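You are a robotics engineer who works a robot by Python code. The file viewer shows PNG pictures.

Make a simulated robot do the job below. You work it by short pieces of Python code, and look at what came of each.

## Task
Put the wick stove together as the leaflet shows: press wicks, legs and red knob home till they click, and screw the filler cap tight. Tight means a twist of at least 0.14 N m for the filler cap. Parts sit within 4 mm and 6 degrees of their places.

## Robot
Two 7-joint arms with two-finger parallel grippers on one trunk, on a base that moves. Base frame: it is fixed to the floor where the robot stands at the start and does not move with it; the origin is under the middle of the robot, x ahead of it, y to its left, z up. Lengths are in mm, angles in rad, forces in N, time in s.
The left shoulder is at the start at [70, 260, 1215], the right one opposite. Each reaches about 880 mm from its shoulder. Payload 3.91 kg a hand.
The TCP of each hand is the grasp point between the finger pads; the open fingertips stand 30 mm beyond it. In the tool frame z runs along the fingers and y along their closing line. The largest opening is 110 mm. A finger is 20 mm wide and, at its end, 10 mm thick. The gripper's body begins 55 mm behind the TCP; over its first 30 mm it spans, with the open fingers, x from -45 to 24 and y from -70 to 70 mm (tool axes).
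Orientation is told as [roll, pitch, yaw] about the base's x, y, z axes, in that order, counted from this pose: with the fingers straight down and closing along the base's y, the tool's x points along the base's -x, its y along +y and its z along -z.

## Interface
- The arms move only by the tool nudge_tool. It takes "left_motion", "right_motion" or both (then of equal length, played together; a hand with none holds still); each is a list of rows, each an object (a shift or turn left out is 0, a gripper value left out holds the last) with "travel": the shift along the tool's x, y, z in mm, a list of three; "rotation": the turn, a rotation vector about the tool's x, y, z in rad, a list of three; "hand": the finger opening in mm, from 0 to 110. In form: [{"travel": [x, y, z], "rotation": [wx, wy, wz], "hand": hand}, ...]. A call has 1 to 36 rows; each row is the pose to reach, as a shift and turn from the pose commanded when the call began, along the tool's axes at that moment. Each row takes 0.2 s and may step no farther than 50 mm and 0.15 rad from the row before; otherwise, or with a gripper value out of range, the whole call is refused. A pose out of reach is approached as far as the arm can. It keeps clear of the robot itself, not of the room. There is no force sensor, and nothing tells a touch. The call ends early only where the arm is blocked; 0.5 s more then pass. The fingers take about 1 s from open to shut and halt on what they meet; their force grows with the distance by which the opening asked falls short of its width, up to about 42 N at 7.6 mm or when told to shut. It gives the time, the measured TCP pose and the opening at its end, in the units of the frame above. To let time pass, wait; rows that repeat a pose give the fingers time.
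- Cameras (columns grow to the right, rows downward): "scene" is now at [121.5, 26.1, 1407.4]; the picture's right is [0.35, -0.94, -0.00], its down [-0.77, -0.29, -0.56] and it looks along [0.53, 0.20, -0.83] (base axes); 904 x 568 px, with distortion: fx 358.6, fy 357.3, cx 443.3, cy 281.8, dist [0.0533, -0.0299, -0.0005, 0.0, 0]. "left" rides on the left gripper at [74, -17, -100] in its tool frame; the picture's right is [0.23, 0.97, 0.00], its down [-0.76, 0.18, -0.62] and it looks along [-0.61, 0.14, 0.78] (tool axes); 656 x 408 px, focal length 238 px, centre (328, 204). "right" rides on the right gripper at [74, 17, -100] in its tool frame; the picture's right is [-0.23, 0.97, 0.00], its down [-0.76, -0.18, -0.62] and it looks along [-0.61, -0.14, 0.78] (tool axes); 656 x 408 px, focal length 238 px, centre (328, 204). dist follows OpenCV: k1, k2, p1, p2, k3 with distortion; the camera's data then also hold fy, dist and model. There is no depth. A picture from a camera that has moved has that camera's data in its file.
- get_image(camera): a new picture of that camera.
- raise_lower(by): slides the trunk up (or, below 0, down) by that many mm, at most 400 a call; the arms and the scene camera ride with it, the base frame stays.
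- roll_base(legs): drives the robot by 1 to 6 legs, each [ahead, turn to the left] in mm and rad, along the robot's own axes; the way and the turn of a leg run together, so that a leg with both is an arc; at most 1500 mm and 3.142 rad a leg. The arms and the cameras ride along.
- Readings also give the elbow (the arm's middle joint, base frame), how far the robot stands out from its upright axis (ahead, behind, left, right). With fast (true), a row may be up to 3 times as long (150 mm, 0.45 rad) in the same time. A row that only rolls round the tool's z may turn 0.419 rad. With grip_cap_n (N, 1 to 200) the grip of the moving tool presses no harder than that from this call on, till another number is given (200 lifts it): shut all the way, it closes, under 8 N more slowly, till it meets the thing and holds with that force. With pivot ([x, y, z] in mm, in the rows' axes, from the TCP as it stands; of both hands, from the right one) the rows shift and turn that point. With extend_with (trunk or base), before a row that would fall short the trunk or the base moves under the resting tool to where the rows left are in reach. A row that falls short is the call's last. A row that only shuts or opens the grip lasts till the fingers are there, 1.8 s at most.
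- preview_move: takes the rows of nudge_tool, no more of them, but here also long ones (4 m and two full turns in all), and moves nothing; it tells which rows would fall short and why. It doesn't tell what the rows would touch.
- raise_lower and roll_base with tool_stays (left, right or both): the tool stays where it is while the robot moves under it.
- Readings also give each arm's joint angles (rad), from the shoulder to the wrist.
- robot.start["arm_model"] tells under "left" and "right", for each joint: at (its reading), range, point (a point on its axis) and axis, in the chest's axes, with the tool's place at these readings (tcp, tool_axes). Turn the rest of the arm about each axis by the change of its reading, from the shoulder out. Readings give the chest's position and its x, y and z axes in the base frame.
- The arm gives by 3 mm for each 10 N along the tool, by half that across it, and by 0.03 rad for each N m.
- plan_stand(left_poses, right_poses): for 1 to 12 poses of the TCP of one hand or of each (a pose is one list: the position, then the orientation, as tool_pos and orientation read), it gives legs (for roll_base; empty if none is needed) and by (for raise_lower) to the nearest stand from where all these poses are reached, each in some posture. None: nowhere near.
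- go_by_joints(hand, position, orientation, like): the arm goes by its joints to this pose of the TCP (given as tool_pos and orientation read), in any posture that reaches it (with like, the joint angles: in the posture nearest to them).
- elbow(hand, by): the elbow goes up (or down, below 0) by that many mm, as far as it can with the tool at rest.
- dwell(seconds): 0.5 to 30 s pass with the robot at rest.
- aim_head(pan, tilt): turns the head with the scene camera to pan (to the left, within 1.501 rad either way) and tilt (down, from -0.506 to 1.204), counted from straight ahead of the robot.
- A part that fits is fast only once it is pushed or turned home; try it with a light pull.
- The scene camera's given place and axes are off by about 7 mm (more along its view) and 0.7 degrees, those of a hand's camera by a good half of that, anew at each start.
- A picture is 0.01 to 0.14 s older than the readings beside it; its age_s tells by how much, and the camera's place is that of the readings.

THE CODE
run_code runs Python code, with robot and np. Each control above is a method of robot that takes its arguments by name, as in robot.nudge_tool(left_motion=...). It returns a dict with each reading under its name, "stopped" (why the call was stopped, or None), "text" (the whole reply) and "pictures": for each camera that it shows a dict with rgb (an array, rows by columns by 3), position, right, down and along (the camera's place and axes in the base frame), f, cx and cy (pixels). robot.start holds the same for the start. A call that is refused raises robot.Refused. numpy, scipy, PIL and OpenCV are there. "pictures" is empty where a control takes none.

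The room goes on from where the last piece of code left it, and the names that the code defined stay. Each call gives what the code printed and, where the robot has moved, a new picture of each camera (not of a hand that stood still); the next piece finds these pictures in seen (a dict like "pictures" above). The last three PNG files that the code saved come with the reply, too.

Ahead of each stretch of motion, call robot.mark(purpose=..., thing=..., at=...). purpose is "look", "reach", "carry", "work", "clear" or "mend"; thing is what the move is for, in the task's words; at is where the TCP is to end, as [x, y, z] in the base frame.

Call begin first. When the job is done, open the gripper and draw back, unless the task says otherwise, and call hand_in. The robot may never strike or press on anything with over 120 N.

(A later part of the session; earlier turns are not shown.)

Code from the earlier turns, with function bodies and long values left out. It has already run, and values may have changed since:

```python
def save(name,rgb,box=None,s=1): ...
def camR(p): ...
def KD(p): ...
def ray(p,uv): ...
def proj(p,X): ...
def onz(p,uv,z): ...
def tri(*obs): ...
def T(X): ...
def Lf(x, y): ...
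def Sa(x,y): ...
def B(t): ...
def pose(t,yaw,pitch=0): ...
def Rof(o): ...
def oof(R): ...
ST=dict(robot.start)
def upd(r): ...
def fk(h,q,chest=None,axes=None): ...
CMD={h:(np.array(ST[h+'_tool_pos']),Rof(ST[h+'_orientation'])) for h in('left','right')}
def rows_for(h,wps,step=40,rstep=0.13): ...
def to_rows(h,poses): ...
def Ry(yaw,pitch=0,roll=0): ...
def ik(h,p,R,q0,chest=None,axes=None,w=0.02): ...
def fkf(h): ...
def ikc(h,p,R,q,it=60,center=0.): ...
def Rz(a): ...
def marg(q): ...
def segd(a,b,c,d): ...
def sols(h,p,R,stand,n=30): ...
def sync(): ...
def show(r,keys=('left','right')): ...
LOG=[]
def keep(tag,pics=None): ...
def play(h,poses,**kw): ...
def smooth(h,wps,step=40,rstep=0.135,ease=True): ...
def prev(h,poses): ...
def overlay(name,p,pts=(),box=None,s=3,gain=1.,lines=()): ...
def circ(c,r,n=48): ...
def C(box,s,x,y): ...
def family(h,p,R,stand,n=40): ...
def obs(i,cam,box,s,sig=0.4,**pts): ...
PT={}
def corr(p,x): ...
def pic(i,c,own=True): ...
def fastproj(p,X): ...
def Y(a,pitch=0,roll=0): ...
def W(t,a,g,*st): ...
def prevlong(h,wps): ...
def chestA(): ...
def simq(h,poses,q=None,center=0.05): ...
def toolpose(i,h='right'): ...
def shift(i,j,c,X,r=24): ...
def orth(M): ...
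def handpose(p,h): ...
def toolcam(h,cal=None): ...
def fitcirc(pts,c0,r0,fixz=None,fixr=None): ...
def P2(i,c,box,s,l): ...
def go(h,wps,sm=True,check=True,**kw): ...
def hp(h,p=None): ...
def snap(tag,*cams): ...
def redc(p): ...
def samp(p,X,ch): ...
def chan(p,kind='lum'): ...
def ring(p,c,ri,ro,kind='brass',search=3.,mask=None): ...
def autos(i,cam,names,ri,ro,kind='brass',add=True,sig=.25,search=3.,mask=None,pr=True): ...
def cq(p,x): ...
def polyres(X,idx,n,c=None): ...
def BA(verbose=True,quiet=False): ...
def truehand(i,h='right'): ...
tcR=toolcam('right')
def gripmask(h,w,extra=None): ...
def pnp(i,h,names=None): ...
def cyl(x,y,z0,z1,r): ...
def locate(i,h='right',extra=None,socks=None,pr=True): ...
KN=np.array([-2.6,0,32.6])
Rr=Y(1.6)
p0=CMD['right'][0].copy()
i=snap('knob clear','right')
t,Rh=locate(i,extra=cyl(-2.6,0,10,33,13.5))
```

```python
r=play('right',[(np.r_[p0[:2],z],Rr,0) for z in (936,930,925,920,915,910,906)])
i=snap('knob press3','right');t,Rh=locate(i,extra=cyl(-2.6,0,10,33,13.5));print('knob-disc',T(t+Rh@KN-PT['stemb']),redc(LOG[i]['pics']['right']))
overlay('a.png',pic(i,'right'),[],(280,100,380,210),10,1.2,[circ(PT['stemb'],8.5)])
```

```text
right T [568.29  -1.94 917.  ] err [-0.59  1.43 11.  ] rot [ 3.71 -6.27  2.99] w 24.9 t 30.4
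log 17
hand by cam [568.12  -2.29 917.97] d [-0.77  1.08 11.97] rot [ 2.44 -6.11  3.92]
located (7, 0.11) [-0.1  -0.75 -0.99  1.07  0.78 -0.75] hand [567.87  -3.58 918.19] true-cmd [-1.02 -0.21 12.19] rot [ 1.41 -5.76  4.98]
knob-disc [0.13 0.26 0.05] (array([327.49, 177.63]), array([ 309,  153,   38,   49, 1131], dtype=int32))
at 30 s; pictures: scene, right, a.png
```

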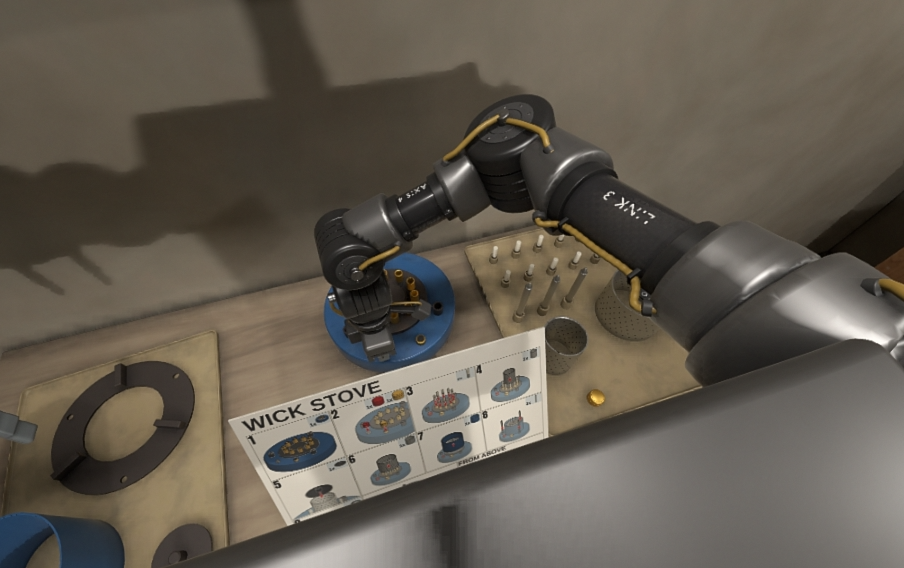

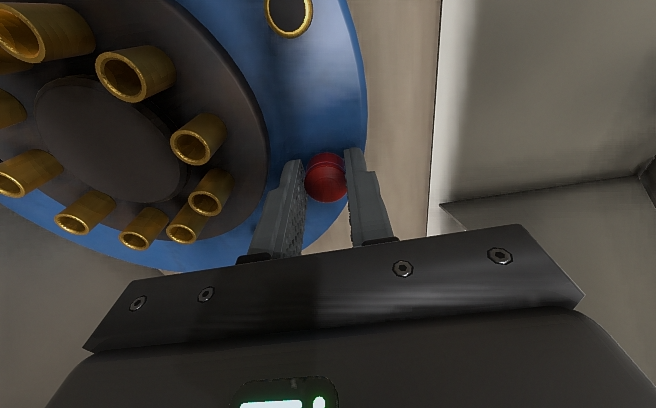

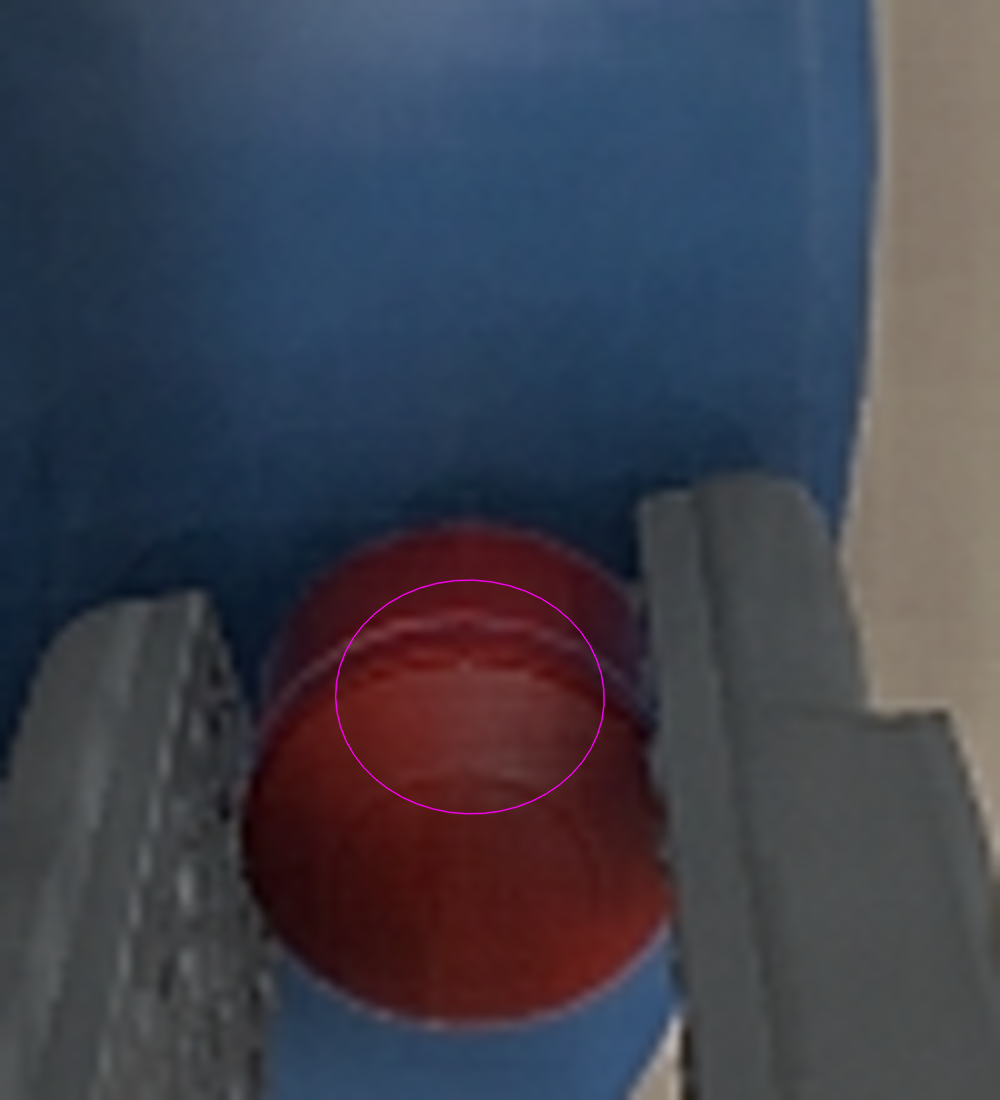

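```python
robot.mark(purpose='work',thing='red knob (light pull to check)',at=[float(p0[0]),float(p0[1]),920.])
r=play('right',[(np.r_[p0[:2],z],Rr,0) for z in (912,917,919.8)])
i=snap('knob pull2','right');t,Rh=locate(i,extra=cyl(-2.6,0,10,33,13.5));print('knob-disc',T(t+Rh@KN-PT['stemb']),redc(LOG[i]['pics']['right']))
overlay('a.png',pic(i,'right'),[],(280,100,380,210),10,1.2,[circ(PT['stemb'],8.5)])
```

```text
right T [568.39  -1.96 917.  ] err [-0.49  1.41 -2.8 ] rot [ 1.76 -6.77  1.  ] w 24.4 t 31.2
log 18
hand by cam [568.17  -2.2  917.92] d [-0.71  1.17 -1.88] rot [ 0.5  -5.49  3.25]
located (7, 0.13) [-0.05 -1.11 -0.66  0.58  0.51 -0.58] hand [567.9   -3.51 917.69] true-cmd [-0.98 -0.14 -2.11] rot [-0.07 -5.34  4.01]
knob-disc [ 0.16  0.28 -0.46] (array([326.79, 178.14]), array([ 308,  154,   39,   48, 1254], dtype=int32))
at 31 s; pictures: scene, a.png
```

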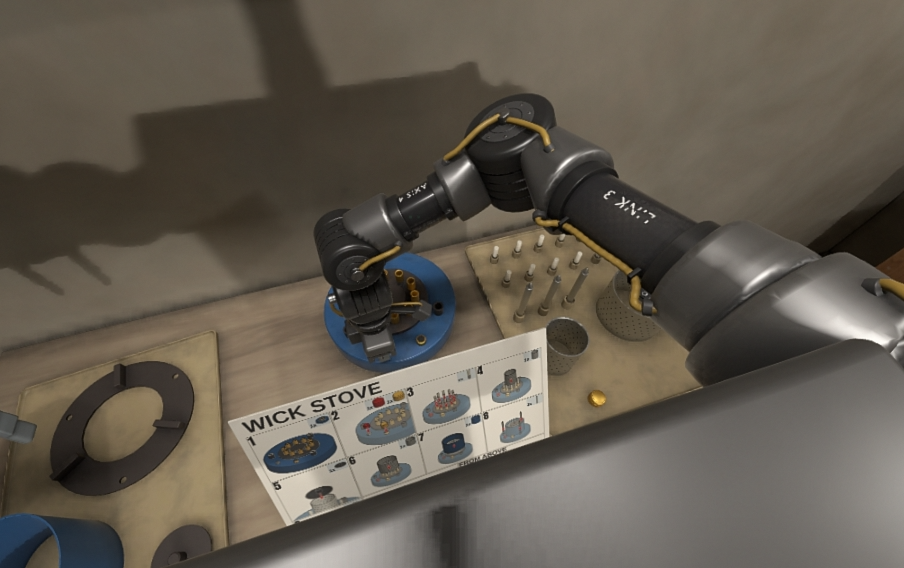

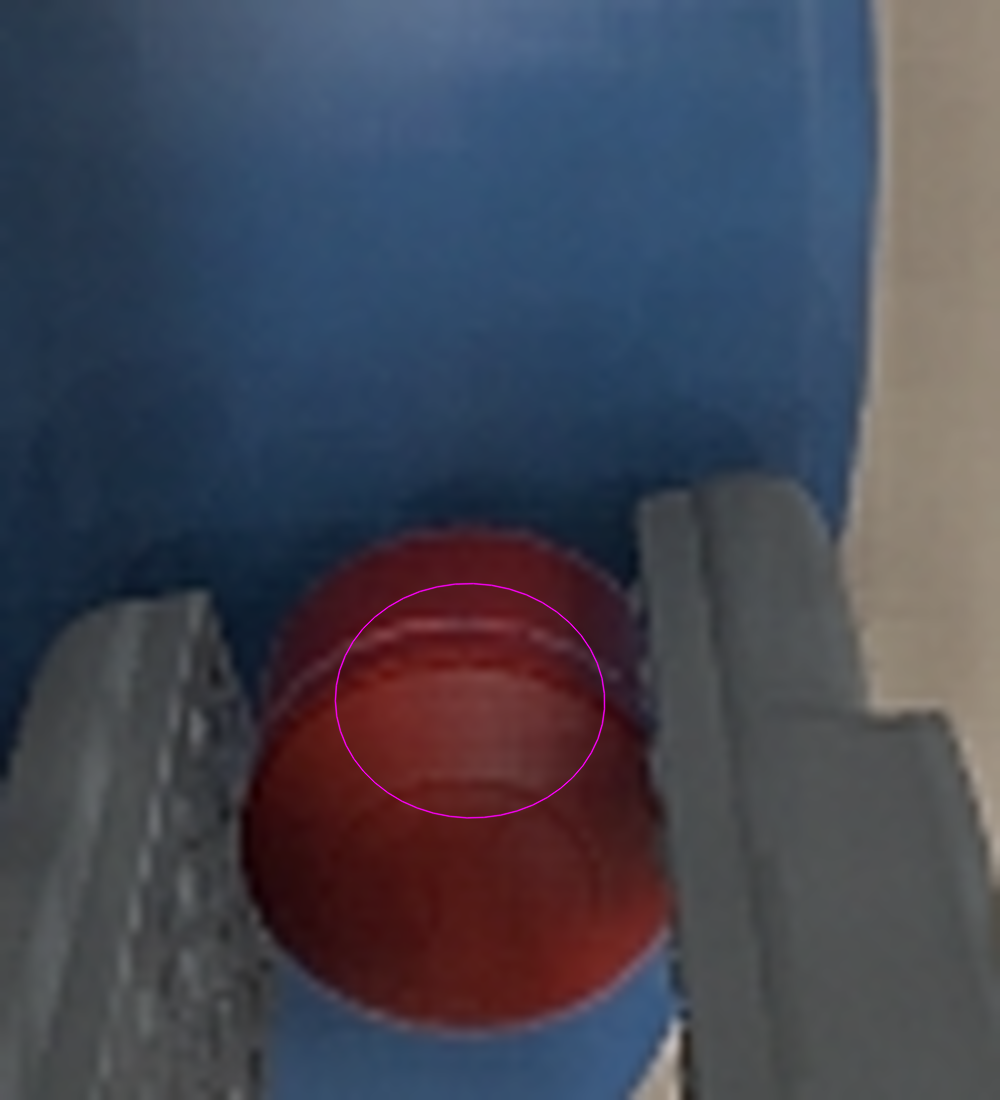

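```python
t=T(CMD['right'][0]);cp=T(PT['cap'])
robot.mark(purpose='clear',thing='red knob',at=[float(x) for x in B((t[0],t[1],985))])
r=play('right',[(B((t[0],t[1],918.5)),Rr,36),(B((t[0],t[1],935)),Rr,42),(B((t[0]+2,t[1]-3,965)),Y(1.62),46)])
i=snap('knob done','right');locate(i)
overlay('a.png',pic(i,'right'),[],(230,80,430,240),6,1.2,[circ(PT['stemb']+[0,0,z],12.6) for z in (1.3,16.9)])
robot.mark(purpose='reach',thing='filler cap',at=[float(x) for x in B((cp[0],cp[1],859))])
r=go('right',[W((585,-60,1005),1.7,46),W((598,-220,1025),2.0,46),W((550,-370,1030),2.35,46),W((410,-395,1005),2.75,46),W((cp[0],cp[1],930),2.85,46),W((cp[0],cp[1],900),2.85,46)])
i=snap('cap near','right','scene')
overlay('b.png',pic(i,'right'),[PT['cap']],(250,90,410,230),8,1.2)
```

```text
right T [571.04  -6.98 966.  ] err [ 0.15 -0.61  1.  ] rot [ 3.85  1.08 -0.  ] w 45.7 t 32.3
log 19
hand by cam [570.59  -7.52 965.64] d [-0.29 -1.15  0.64] rot [ 5.96  0.45 -0.2 ]
located (11, 0.13) [ 0.64  0.36 -0.27  0.88  0.16 -0.71] hand [569.94  -7.37 966.01] true-cmd [-0.94 -1.01  1.01] rot [5.03 0.3  0.44]
NOT MOVED: right hand would fall short: row 14, 15 (row 14: joint 3, 4 at its end (1 is at the shoulder); short by 21.0 mm and 0.07 rad; another posture of the arm reaches the last pose; with extend_with the robot looks for a place from which the rows are in reach)
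log 20
hand by cam [570.59  -7.52 965.64] d [-0.29 -1.15  0.64] rot [ 5.96  0.45 -0.2 ]
at 32 s; pictures: scene, right, a.png, b.png
```

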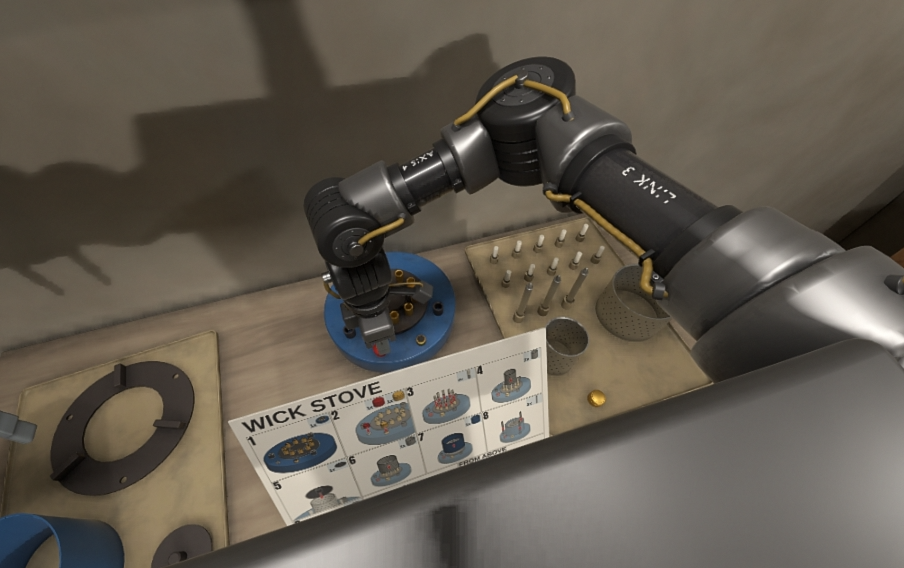

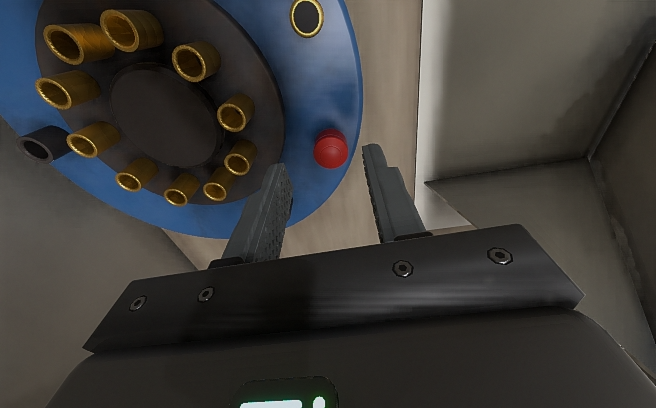

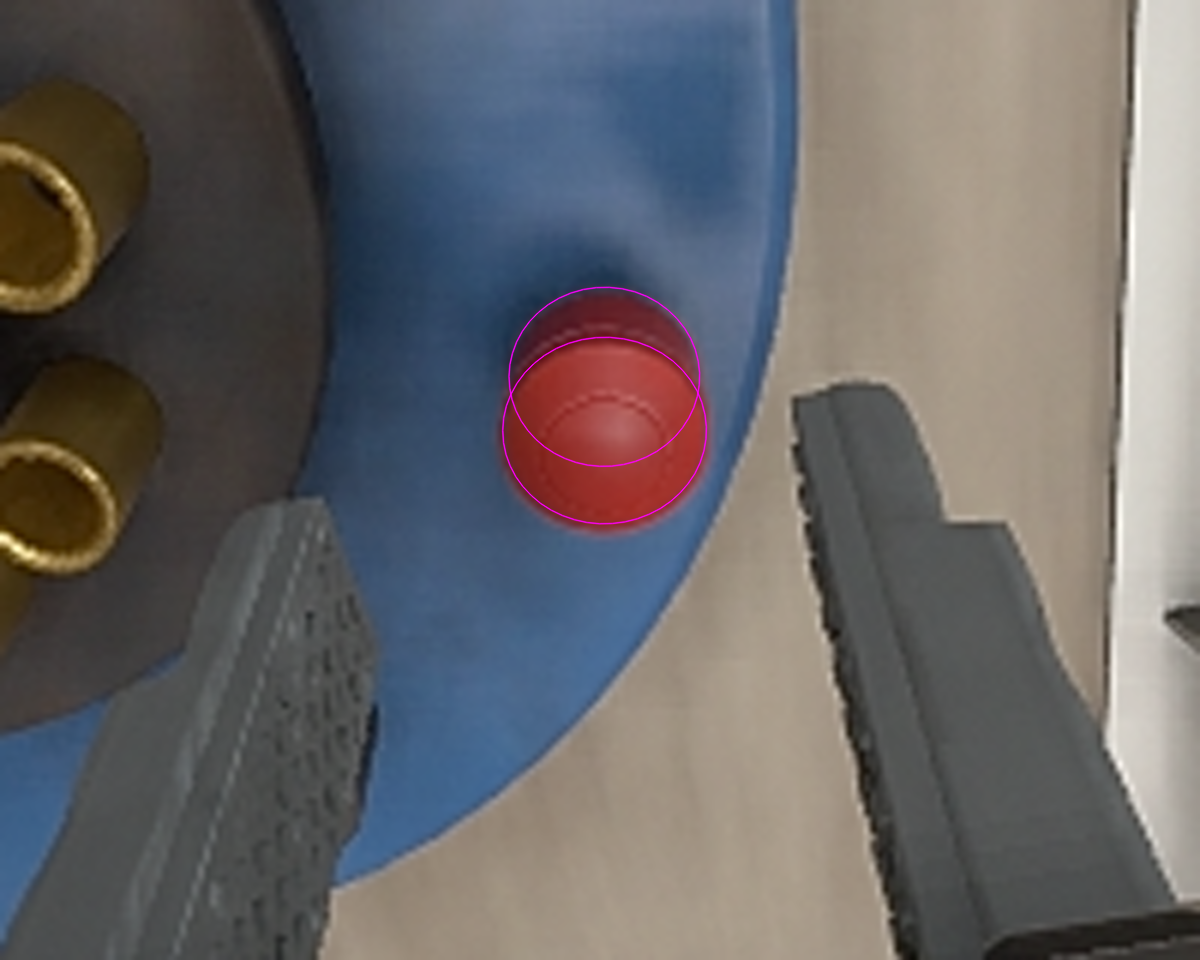

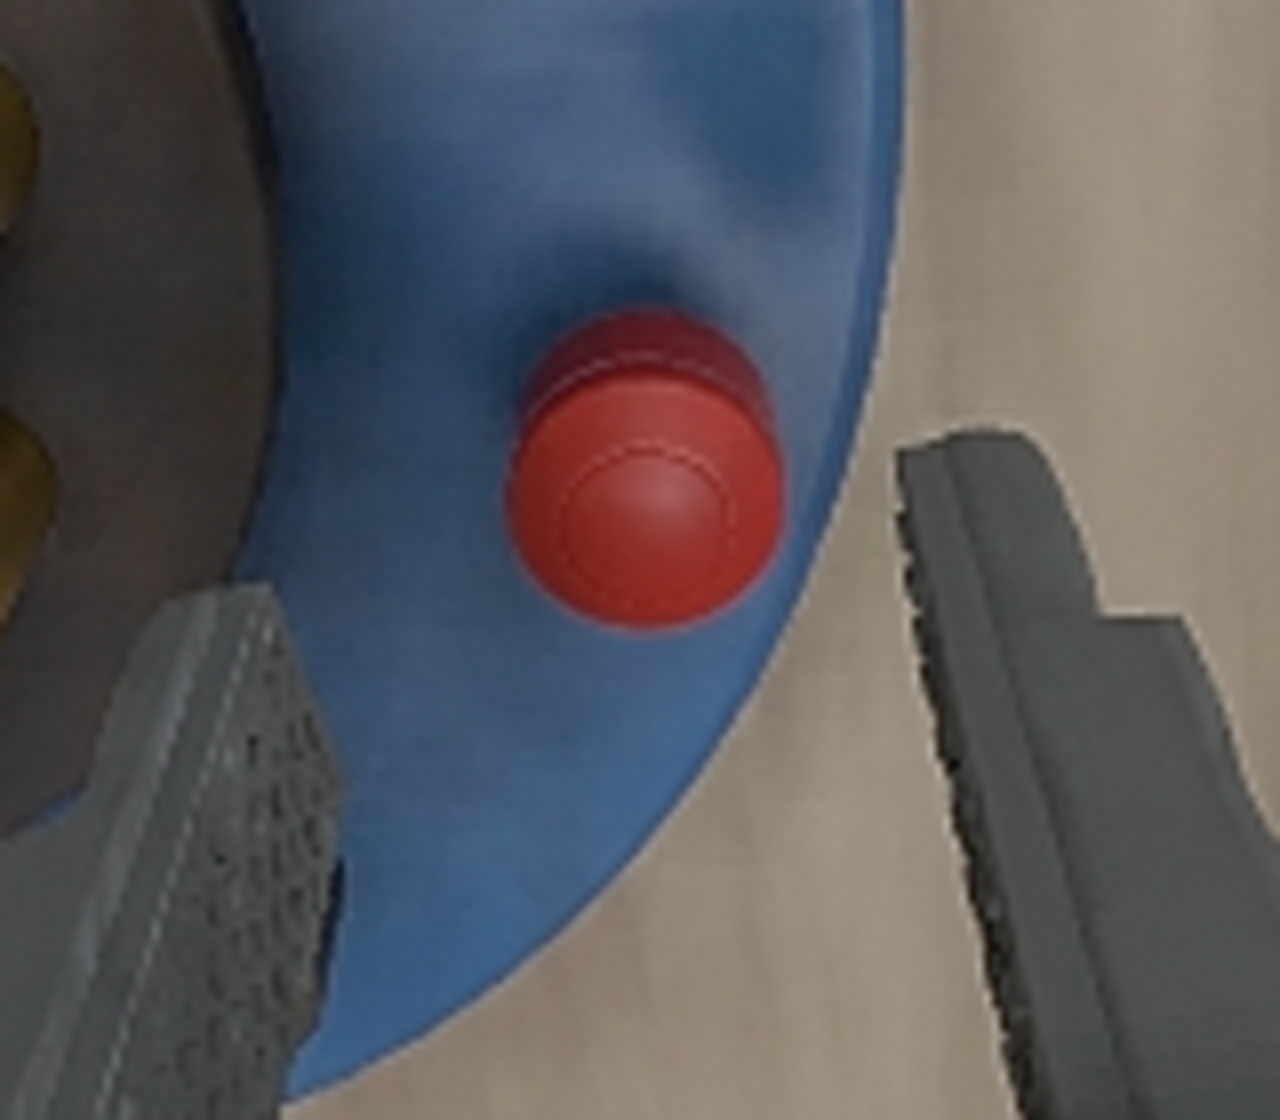

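```python
r=go('right',[W((585,-60,1005),1.7,46),W((598,-220,1025),2.0,46),W((565,-385,1020),2.35,46),W((470,-428,975),2.6,46),W((400,-408,930),2.8,46),W((cp[0],cp[1],895),2.85,46)])
if r:
    i=snap('cap near','right','scene')
    overlay('b.png',pic(i,'right'),[PT['cap']],(250,90,410,230),8,1.2);print(ST['right_joint angles'])
```

```text
right T [ 375.75 -377.96  894.4 ] err [-1.05  1.25 -0.6 ] rot [-0.07 -1.   -7.  ] w 45.7 t 36.4
log 21
hand by cam [ 373.28 -378.87  894.39] d [-3.51  0.34 -0.61] rot [ 2.2  -1.43 -4.55]
[1.232, 1.094, -2.168, 2.381, -0.963, -0.731, -0.176]
at 36 s; pictures: scene, right, b.png
```

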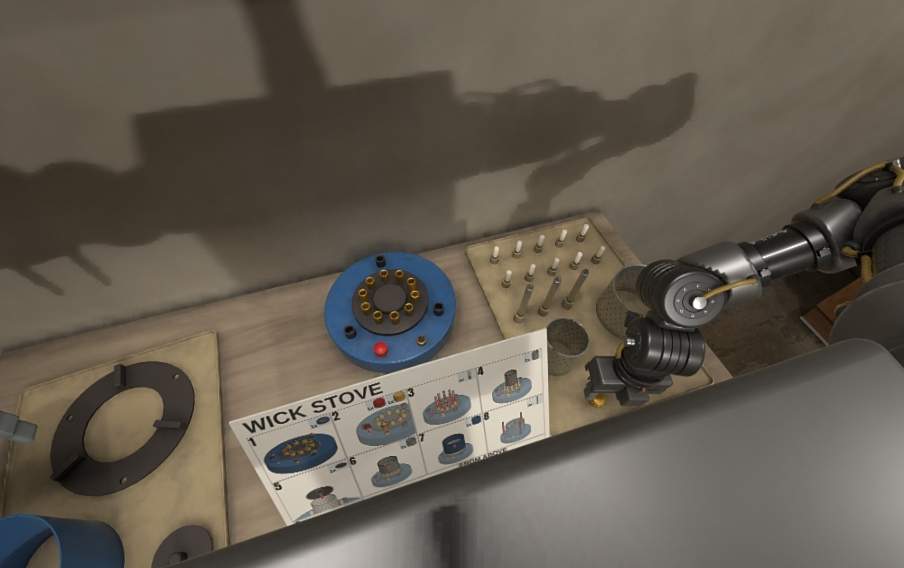

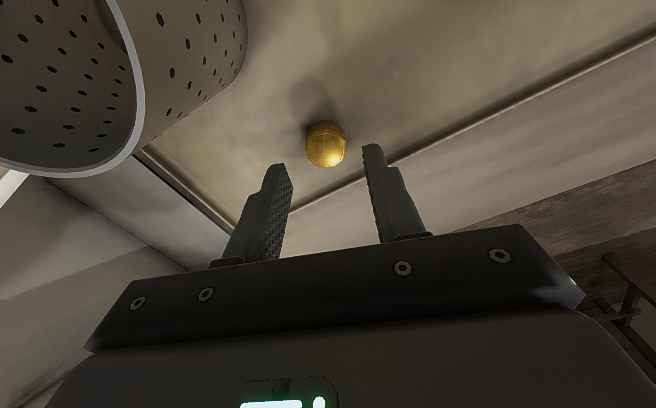

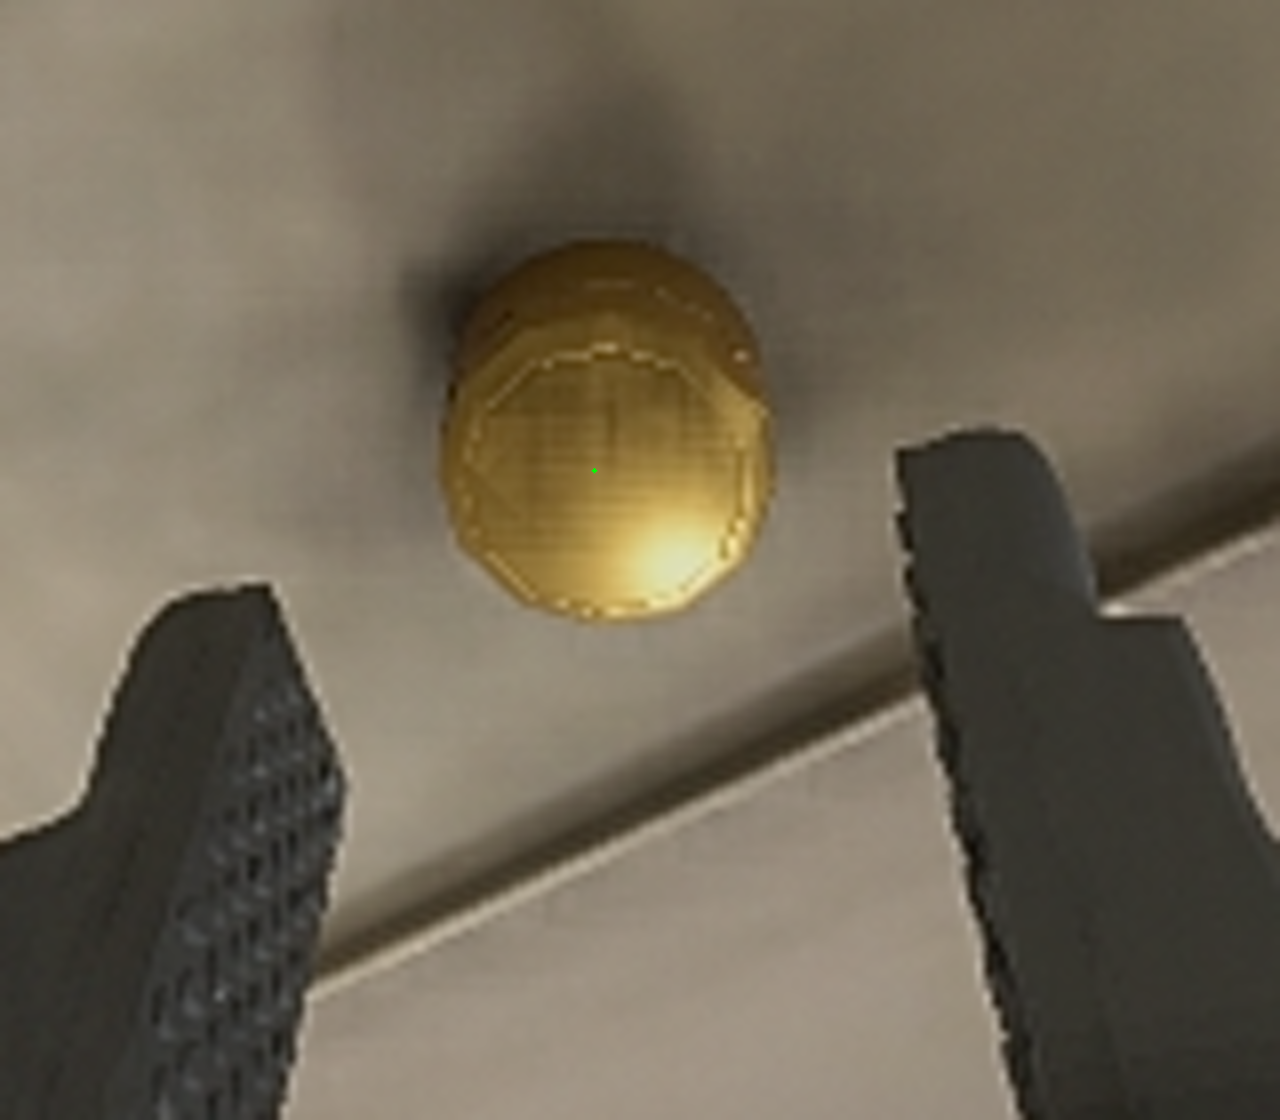

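```python
b=(250,90)
bot=[(tcR,C(b,8,*xy)) for xy in [(607,238),(540,254),(490,292),(462,340),(675,253),(725,292),(757,345)]]
top=[(tcR,C(b,8,*xy)) for xy in [(608,349),(520,375),(466,470),(490,560),(600,613),(700,588),(750,500),(715,390)]]
for z in (67.4,68.4,69.4): print('bot',fitcirc(bot,(0,0,z),14,fixz=z))
for z in (48,50,52): print('top',fitcirc(top,(0,0,z),14,fixz=z))
outl=[(tcR,C(b,8,*xy)) for xy in [(441,450),(458,545),(530,607),(610,625),(690,608),(757,548),(777,460)]]
for z in (50,52,54): print('out',fitcirc(outl,(0,0,z),14,fixz=z))
a=LOG[21]['pics']['right']['rgb'][112:175,295:358]
save('a.png',a,None,16)
```

```text
bot (array([ 3.3 ,  0.48, 67.4 ]), np.float64(14.063968369484757), np.float64(0.04981446310083556))
bot (array([ 2.89,  0.37, 68.4 ]), np.float64(14.148660675074112), np.float64(0.05011448048158567))
bot (array([ 2.47,  0.25, 69.4 ]), np.float64(14.233353060910773), np.float64(0.05041451449303429))
top (array([ 3.26,  0.72, 48.  ]), np.float64(12.076049614849044), np.float64(0.12339223204928249))
top (array([ 2.32,  0.47, 50.  ]), np.float64(12.240711452328812), np.float64(0.12507470042255892))
top (array([ 1.37,  0.21, 52.  ]), np.float64(12.405372969323079), np.float64(0.12675720817877417))
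out (array([ 3.21,  0.66, 50.  ]), np.float64(14.295802512893523), np.float64(0.09501943782808102))
out (array([ 2.28,  0.4 , 52.  ]), np.float64(14.488061364905851), np.float64(0.09629938050960161))
out (array([ 1.34,  0.15, 54.  ]), np.float64(14.680318009775915), np.float64(0.09757946570727735))
at 36 s; pictures: a.png
```

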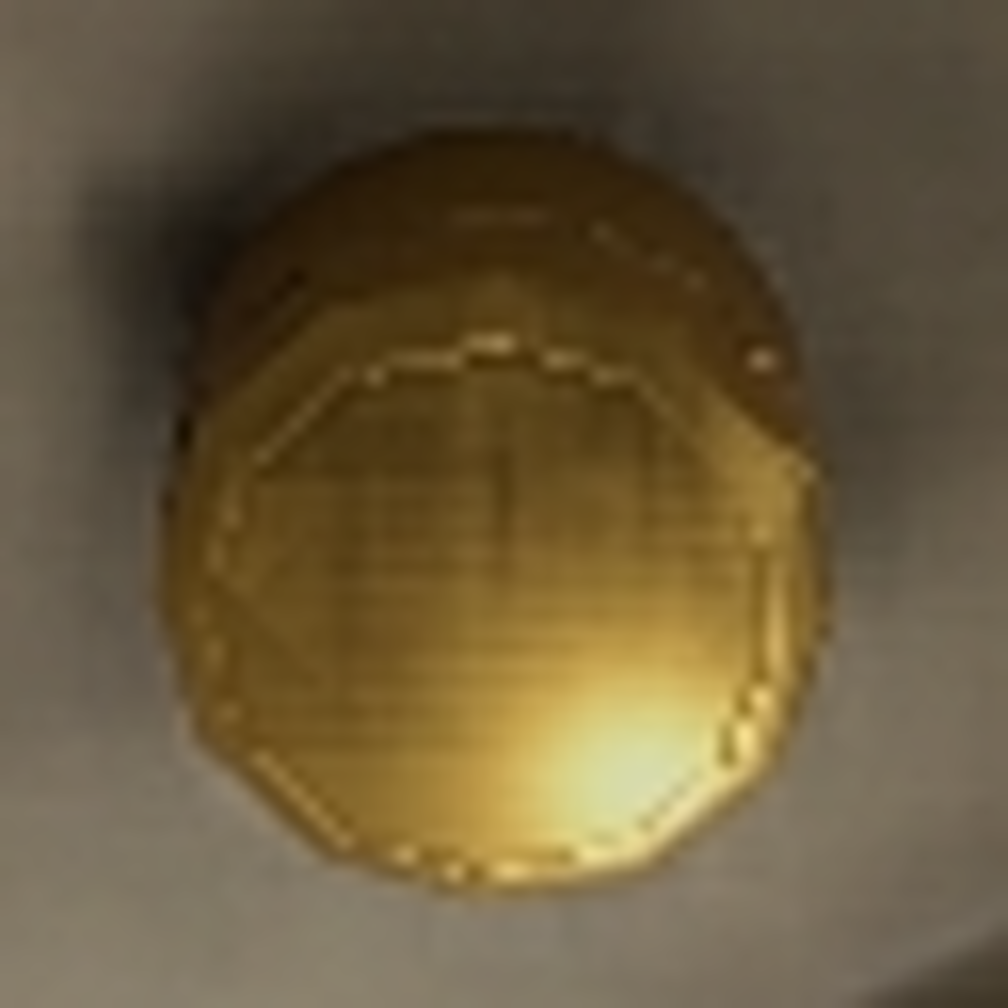

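```python
Rr=Y(2.85);p0=CMD['right'][0]+Rr@np.array([2.2,0.4,0])
r=play('right',[(np.r_[p0[:2],z],Rr,g) for z,g in ((880,44),(866,42),(859.5,40),(859.5,0))])
i=snap('cap held','right')
overlay('a.png',pic(i,'right'),[],(280,110,380,220),10,1.2)
```

```text
right T [ 379.34 -380.63  859.6 ] err [ 0.55 -0.4   0.1 ] rot [-1.06 -0.93  4.  ] w 27.3 t 37.9
log 22
hand by cam [ 377.65 -379.04  859.44] d [-1.14  1.18 -0.06] rot [-0.61  2.41  4.11]
at 38 s; pictures: scene, right, a.png
```

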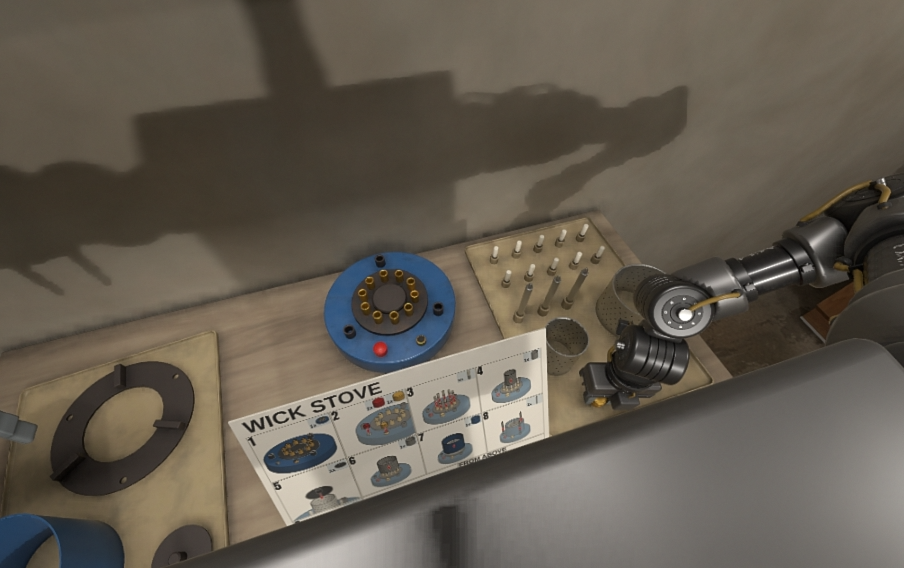

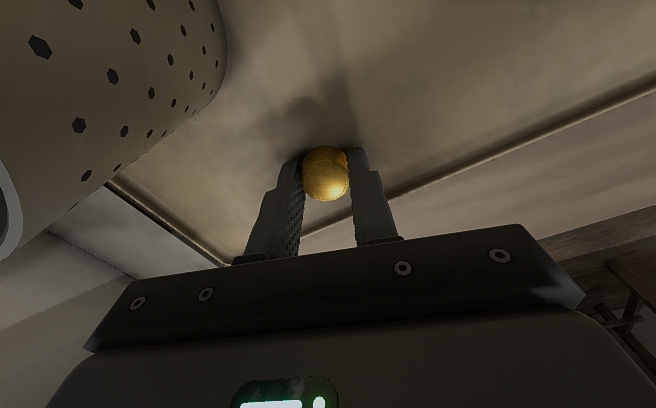

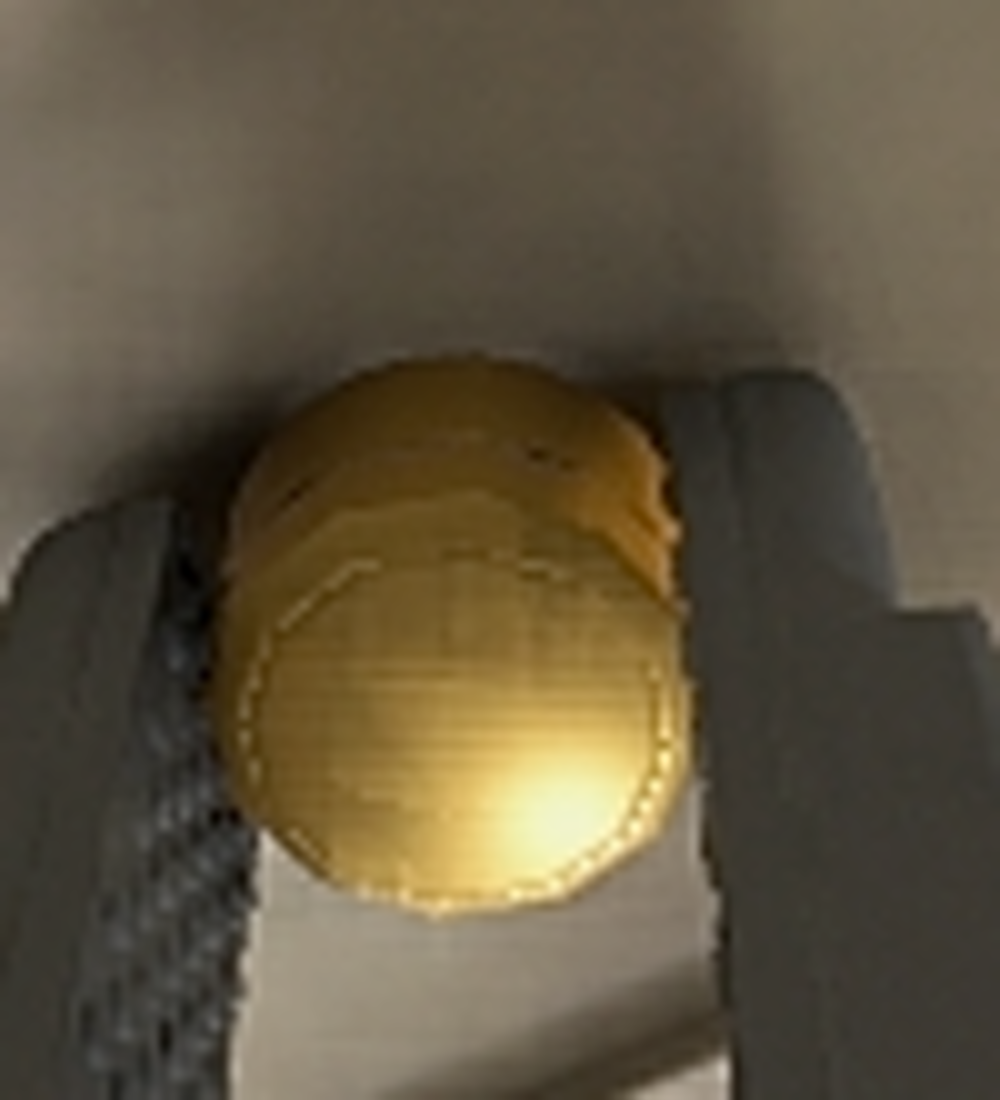

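```python
b=(280,110)
bot=[(tcR,C(b,10,*xy)) for xy in [(465,355),(380,370),(300,417),(250,480),(545,372),(610,412),(655,465)]]
for z in (32.4,33.4,34.4): print('bot',fitcirc(bot,(0,0,z),14,fixz=z,fixr=14.2))
nk=T(PT['neck']);t=T(CMD['right'][0])
robot.mark(purpose='carry',thing='filler cap',at=[float(x) for x in B((nk[0],nk[1],922))])
r=go('right',[W((t[0]+2,t[1]-6,895),2.85,0),W((403,-410,942),3.0,0),W((470,-428,990),3.45,0),W((568,-385,1025),4.1,0),W((602,-230,1025),4.9,0),W((585,-105,1000),5.55,0),W((nk[0],nk[1],962),5.8,0)],rstep=0.145)
if r:
    i=snap('cap over neck','right','scene');print(ST['right_joint angles']);locate(i,extra=cyl(0,0,12,34,15))
    overlay('a.png',pic(i,'right'),[PT['neck']],(270,100,390,220),10,1.2,[circ(PT['neck'],7.1),circ(PT['neck'],9)])
```

```text
bot (array([ 0.08,  0.04, 32.4 ]), np.float64(14.2), np.float64(0.11898268691800554))
bot (array([-0.34, -0.08, 33.4 ]), np.float64(14.2), np.float64(0.10260697783672751))
bot (array([-0.76, -0.21, 34.4 ]), np.float64(14.2), np.float64(0.08933584474102402))
right T [568.47 -82.72 962.3 ] err [ 0.64 -1.26  0.3 ] rot [-3.87  1.02  2.19] w 27.1 t 42.8
log 23
hand by cam [567.66 -81.88 962.7 ] d [-0.17 -0.42  0.7 ] rot [-2.33  3.76  2.08]
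[1.555, 0.122, -1.99, 1.862, -1.171, -0.129, -2.515]
located (6, 0.1) [-0.24  1.43  1.41 -1.11 -0.92  1.48] hand [569.02 -83.53 962.58] true-cmd [ 1.19 -2.07  0.58] rot [-2.91  2.78  0.36]
at 43 s; pictures: scene, right, a.png
```

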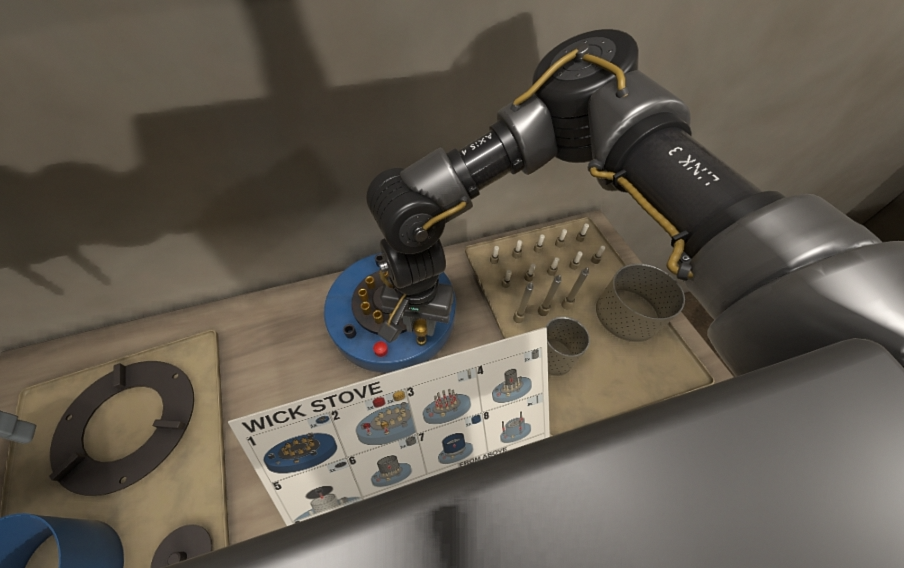

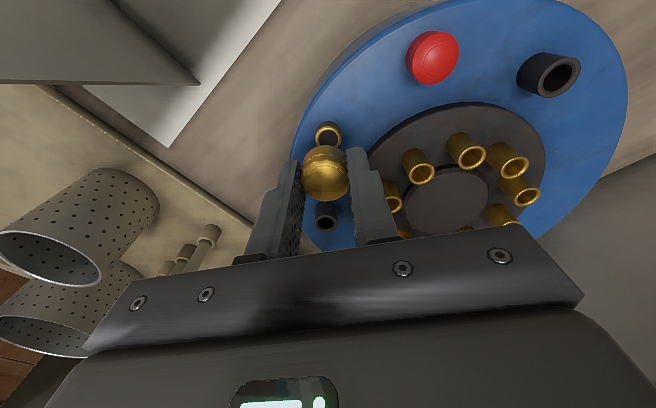

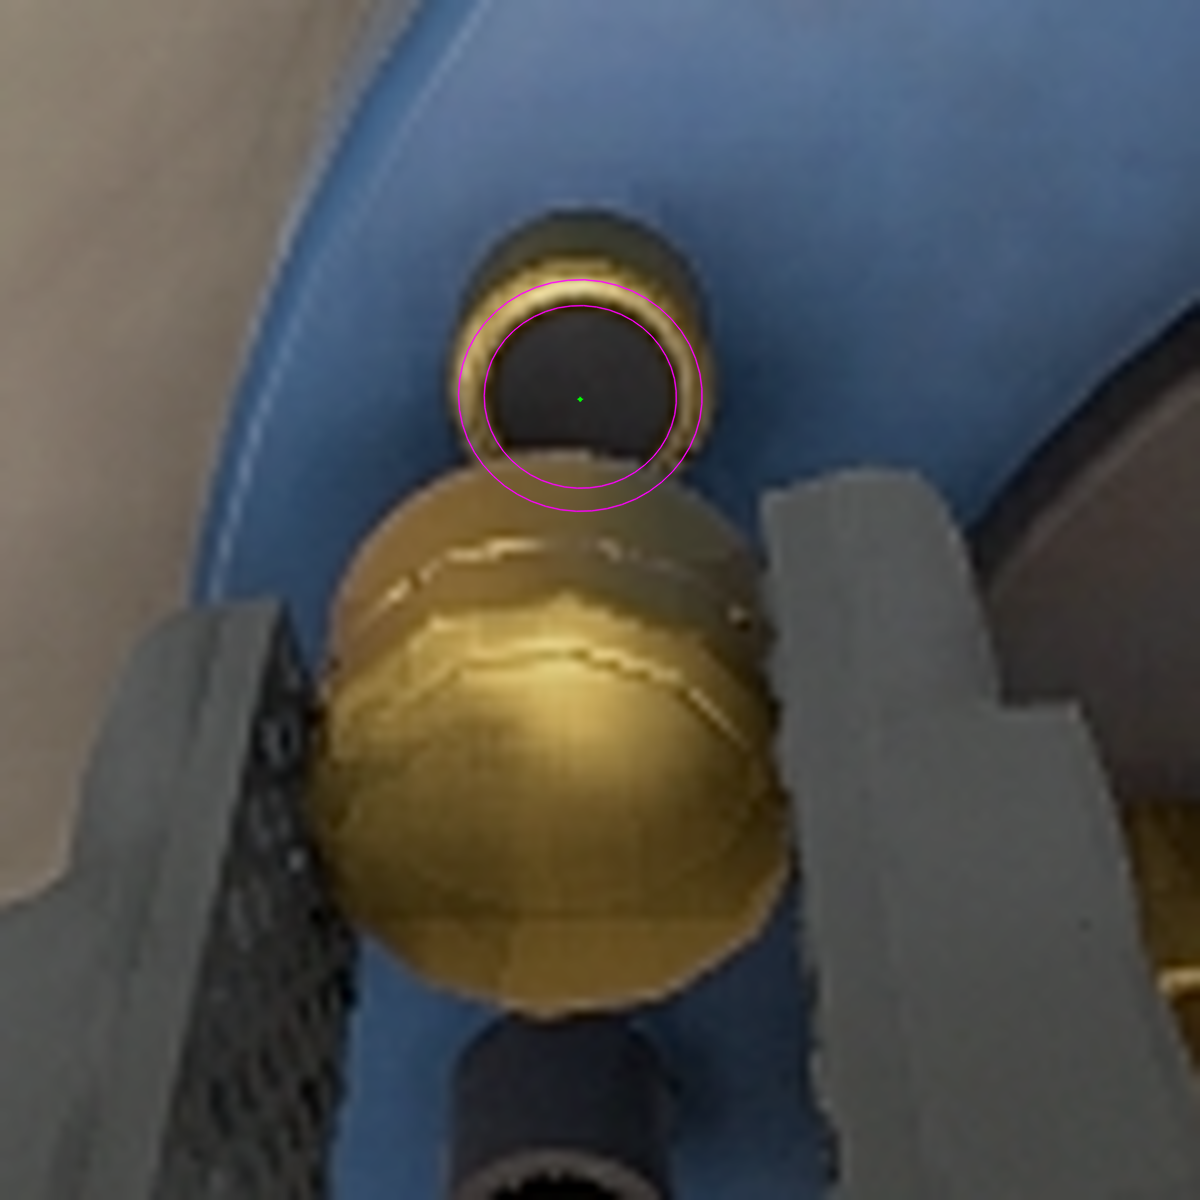

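```python
m=gripmask('right',27,cyl(0,0,12,34,15))
autos(23,'right',['neck'],7.1,8.75,mask=m,search=1)
for j in (12,16,19): autos(j,'right',['neck'],7.1,8.75,search=1)
import time;t0=time.time()
BA(['s0','s5','g0','g1','g2','neck','stem','stemb','w1','w8','cap']);tcR=toolcam('right');print(time.time()-t0)
for j in (10,11,12,16,19,23):
    t,Rh=truehand(j);print(j,T(t),T(np.array(LOG[j]['st']['right_tool_pos'])))
print(T(t-CMD['right'][0]))
for z in (33.4,): print('bot',fitcirc([(tcR,u) for _,u in bot],(0,0,z),14,fixz=z,fixr=14.2))
```

```text
neck [567.63 -81.28 894.03] [-0.2   0.18] [ 7.29  9.09 52.    0.11]
neck [567.55 -81.14 894.03] [-0.28  0.32] [ 7.18  8.38 55.    0.11]
neck [567.41 -81.17 894.03] [-0.42  0.29] [ 7.24  8.43 55.    0.1 ]
neck [567.48 -81.14 894.03] [-0.35  0.32] [ 7.17  8.43 69.    0.07]
scene [-2.51  2.97 -8.11  1.71 -4.36 -7.66] +- [1.41 1.63 1.35 2.15 1.87 1.26]
left [ 3.03 -1.37 -0.46  1.18  0.9   1.97] +- [1.56 1.66 1.68 2.63 2.61 2.07]
right [ 2.45 -0.25  2.46 -2.43 -4.27 -3.97] +- [0.17 0.47 0.78 1.03 0.94 1.04]
fingers right [ 1.08 -0.12] [[0.1, -0.5], [-0.0, -0.1], [0.4, -0.4], [0.4, 1.1], [-0.5, 0.1], [-0.9, -0.5], [0.3, 0.4], [-0.2, 1.1], [-0.2, -0.2], [-0.1, -0.1], [0.1, -0.8]]
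tank [677.27 -40.31 914.3 ] 53.79114636415014 -0.001251876351179515
(0, 'right') rms 0.26 [ 0.25 -0.28  0.19  0.38  0.11 -0.65] []
(0, 'scene') rms 0.16 [-0.06  0.13  0.06  0.03 -0.53  0.35] []
(1, 'left') rms 0.23 [ 0.22 -0.11 -0.01  0.11  0.08  0.18] []
(1, 'right') rms 0.26 [-0.38  0.24  0.07 -0.52 -0.38  0.35] []
(2, 'scene') rms 0.18 [ 0.17 -0.03  0.16  0.07 -0.01  0.41] []
(3, 'right') rms 0.20 [ 0.34 -0.3   0.1   0.07 -0.44  1.34] []
(3, 'scene') rms 0.21 [-0.15 -0.06 -0.26 -0.08  0.47 -0.9 ] []
(4, 'right') rms 0.27 [-0.11 -0.12 -0.42 -0.1  -0.93  1.1 ] []
(10, 'right') rms 0.09 [0.46 0.28 0.29 0.39 0.78 0.25] []
(11, 'right') rms 0.10 [-0.1   0.13 -0.67 -1.02 -0.41 -1.25] []
(12, 'right') rms 0.06 [-0.58  0.09 -0.44  0.41  0.79 -0.73] []
(13, 'right') rms 0.09 [-0.3  -0.57 -0.08 -0.51 -0.21 -0.01] []
(14, 'right') rms 0.12 [-0.54  1.44 -0.73 -0.38 -1.61  0.16] []
(15, 'right') rms 0.18 [-0.22 -1.54  0.73  0.74  0.67 -0.06] []
(16, 'right') rms 0.14 [0.32 0.51 1.02 0.48 0.72 0.15] []
(17, 'right') rms 0.09 [ 0.36 -0.3  -0.52  0.46  0.66 -0.61] []
(18, 'right') rms 0.11 [ 0.42 -0.65 -0.2   0.05  0.4  -0.41] []
(19, 'right') rms 0.11 [ 0.97  0.76  0.16 -0.14  0.32 -0.85] []
(23, 'right') rms 0.10 [ 0.45  0.46  0.67 -0.54 -0.48  1.48] []
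cap [ 376.71 -378.71  841.92] [0.6 0.6 1.3]
g0 [782.88 -40.36 901.95] [0.6 0.5 1. ]
g1 [ 624.38 -131.77  901.96] [0.4 0.4 1. ]
g2 [624.53  51.24 901.97] [0.4 0.5 1. ]
neck [567.49 -80.05 893.1 ] [0.3 0.3 1. ]
s0 [731.07 -40.41 914.34] [0.5 0.5 0.9]
s5 [623.48 -40.24 914.33] [0.3 0.4 0.9]
stem [567.63   0.17 895.86] [0.3 0.5 1.3]
stemb [567.64   0.16 884.74] [0.3 0.5 1.4]
w1 [ 756.15 -374.66  877.  ] [0.9 0.7 1.2]
w8 [ 683.32 -495.88  877.  ] [0.8 0.6 1.2]
6.698890924453735
10 [576.59 -44.37 984.43] [576.86 -45.65 984.3 ]
11 [566.97  -0.72 966.58] [568.35   0.1  966.2 ]
12 [568.36  -4.04 932.58] [569.39  -3.42 930.1 ]
16 [568.7   -3.69 945.92] [570.3   -4.35 946.9 ]
19 [569.72  -6.65 966.  ] [571.04  -6.98 966.  ]
23 [568.54 -82.12 962.5 ] [568.47 -82.72 962.3 ]
[ 0.71 -0.67  0.5 ]
bot (array([-0.54, -0.09, 33.4 ]), np.float64(14.2), np.float64(0.10847648524625067))
at 43 s; pictures: none, as the robot has not moved
```

```python
CP=np.array([-0.5,-0.1,33.4]);yaw=6.1;Rr=Y(yaw)
tgt=PT['neck']+[0,0,3]-Rr@CP-B((0.2,-0.3,0.6))
r=go('right',[(tgt+[0,0,10],Rr,0,15),(tgt,Rr,0,10)],sm=False)
i=snap('cap hover','right');t,Rh=locate(i,extra=cyl(0,0,12,34,15));print('cap-neck',T(t+Rh@CP-PT['neck']),ST['right_joint angles'])
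overlay('a.png',pic(i,'right'),[],(270,100,390,220),10,1.2,[circ(PT['neck']-[0,0,10.5],10)])
```

```text
right T [566.85 -80.39 929.1 ] err [ 0.04 -0.84  0.2 ] rot [1.79 5.08 0.18] w 27.1 t 44.0
log 24
hand by cam [567.69 -79.33 929.92] d [0.87 0.22 1.03] rot [4.84 1.89 1.16]
located (2, 0.04) [-0.39 -0.49  0.3   0.29 -0.44 -0.32] hand [567.3  -79.65 929.37] true-cmd [ 0.49 -0.1   0.47] rot [4.46 2.37 1.13]
cap-neck [0.21 0.35 2.87] [1.506, 0.099, -2.053, 1.805, -1.103, -0.171, -2.852]
at 44 s; pictures: scene, right, a.png
```

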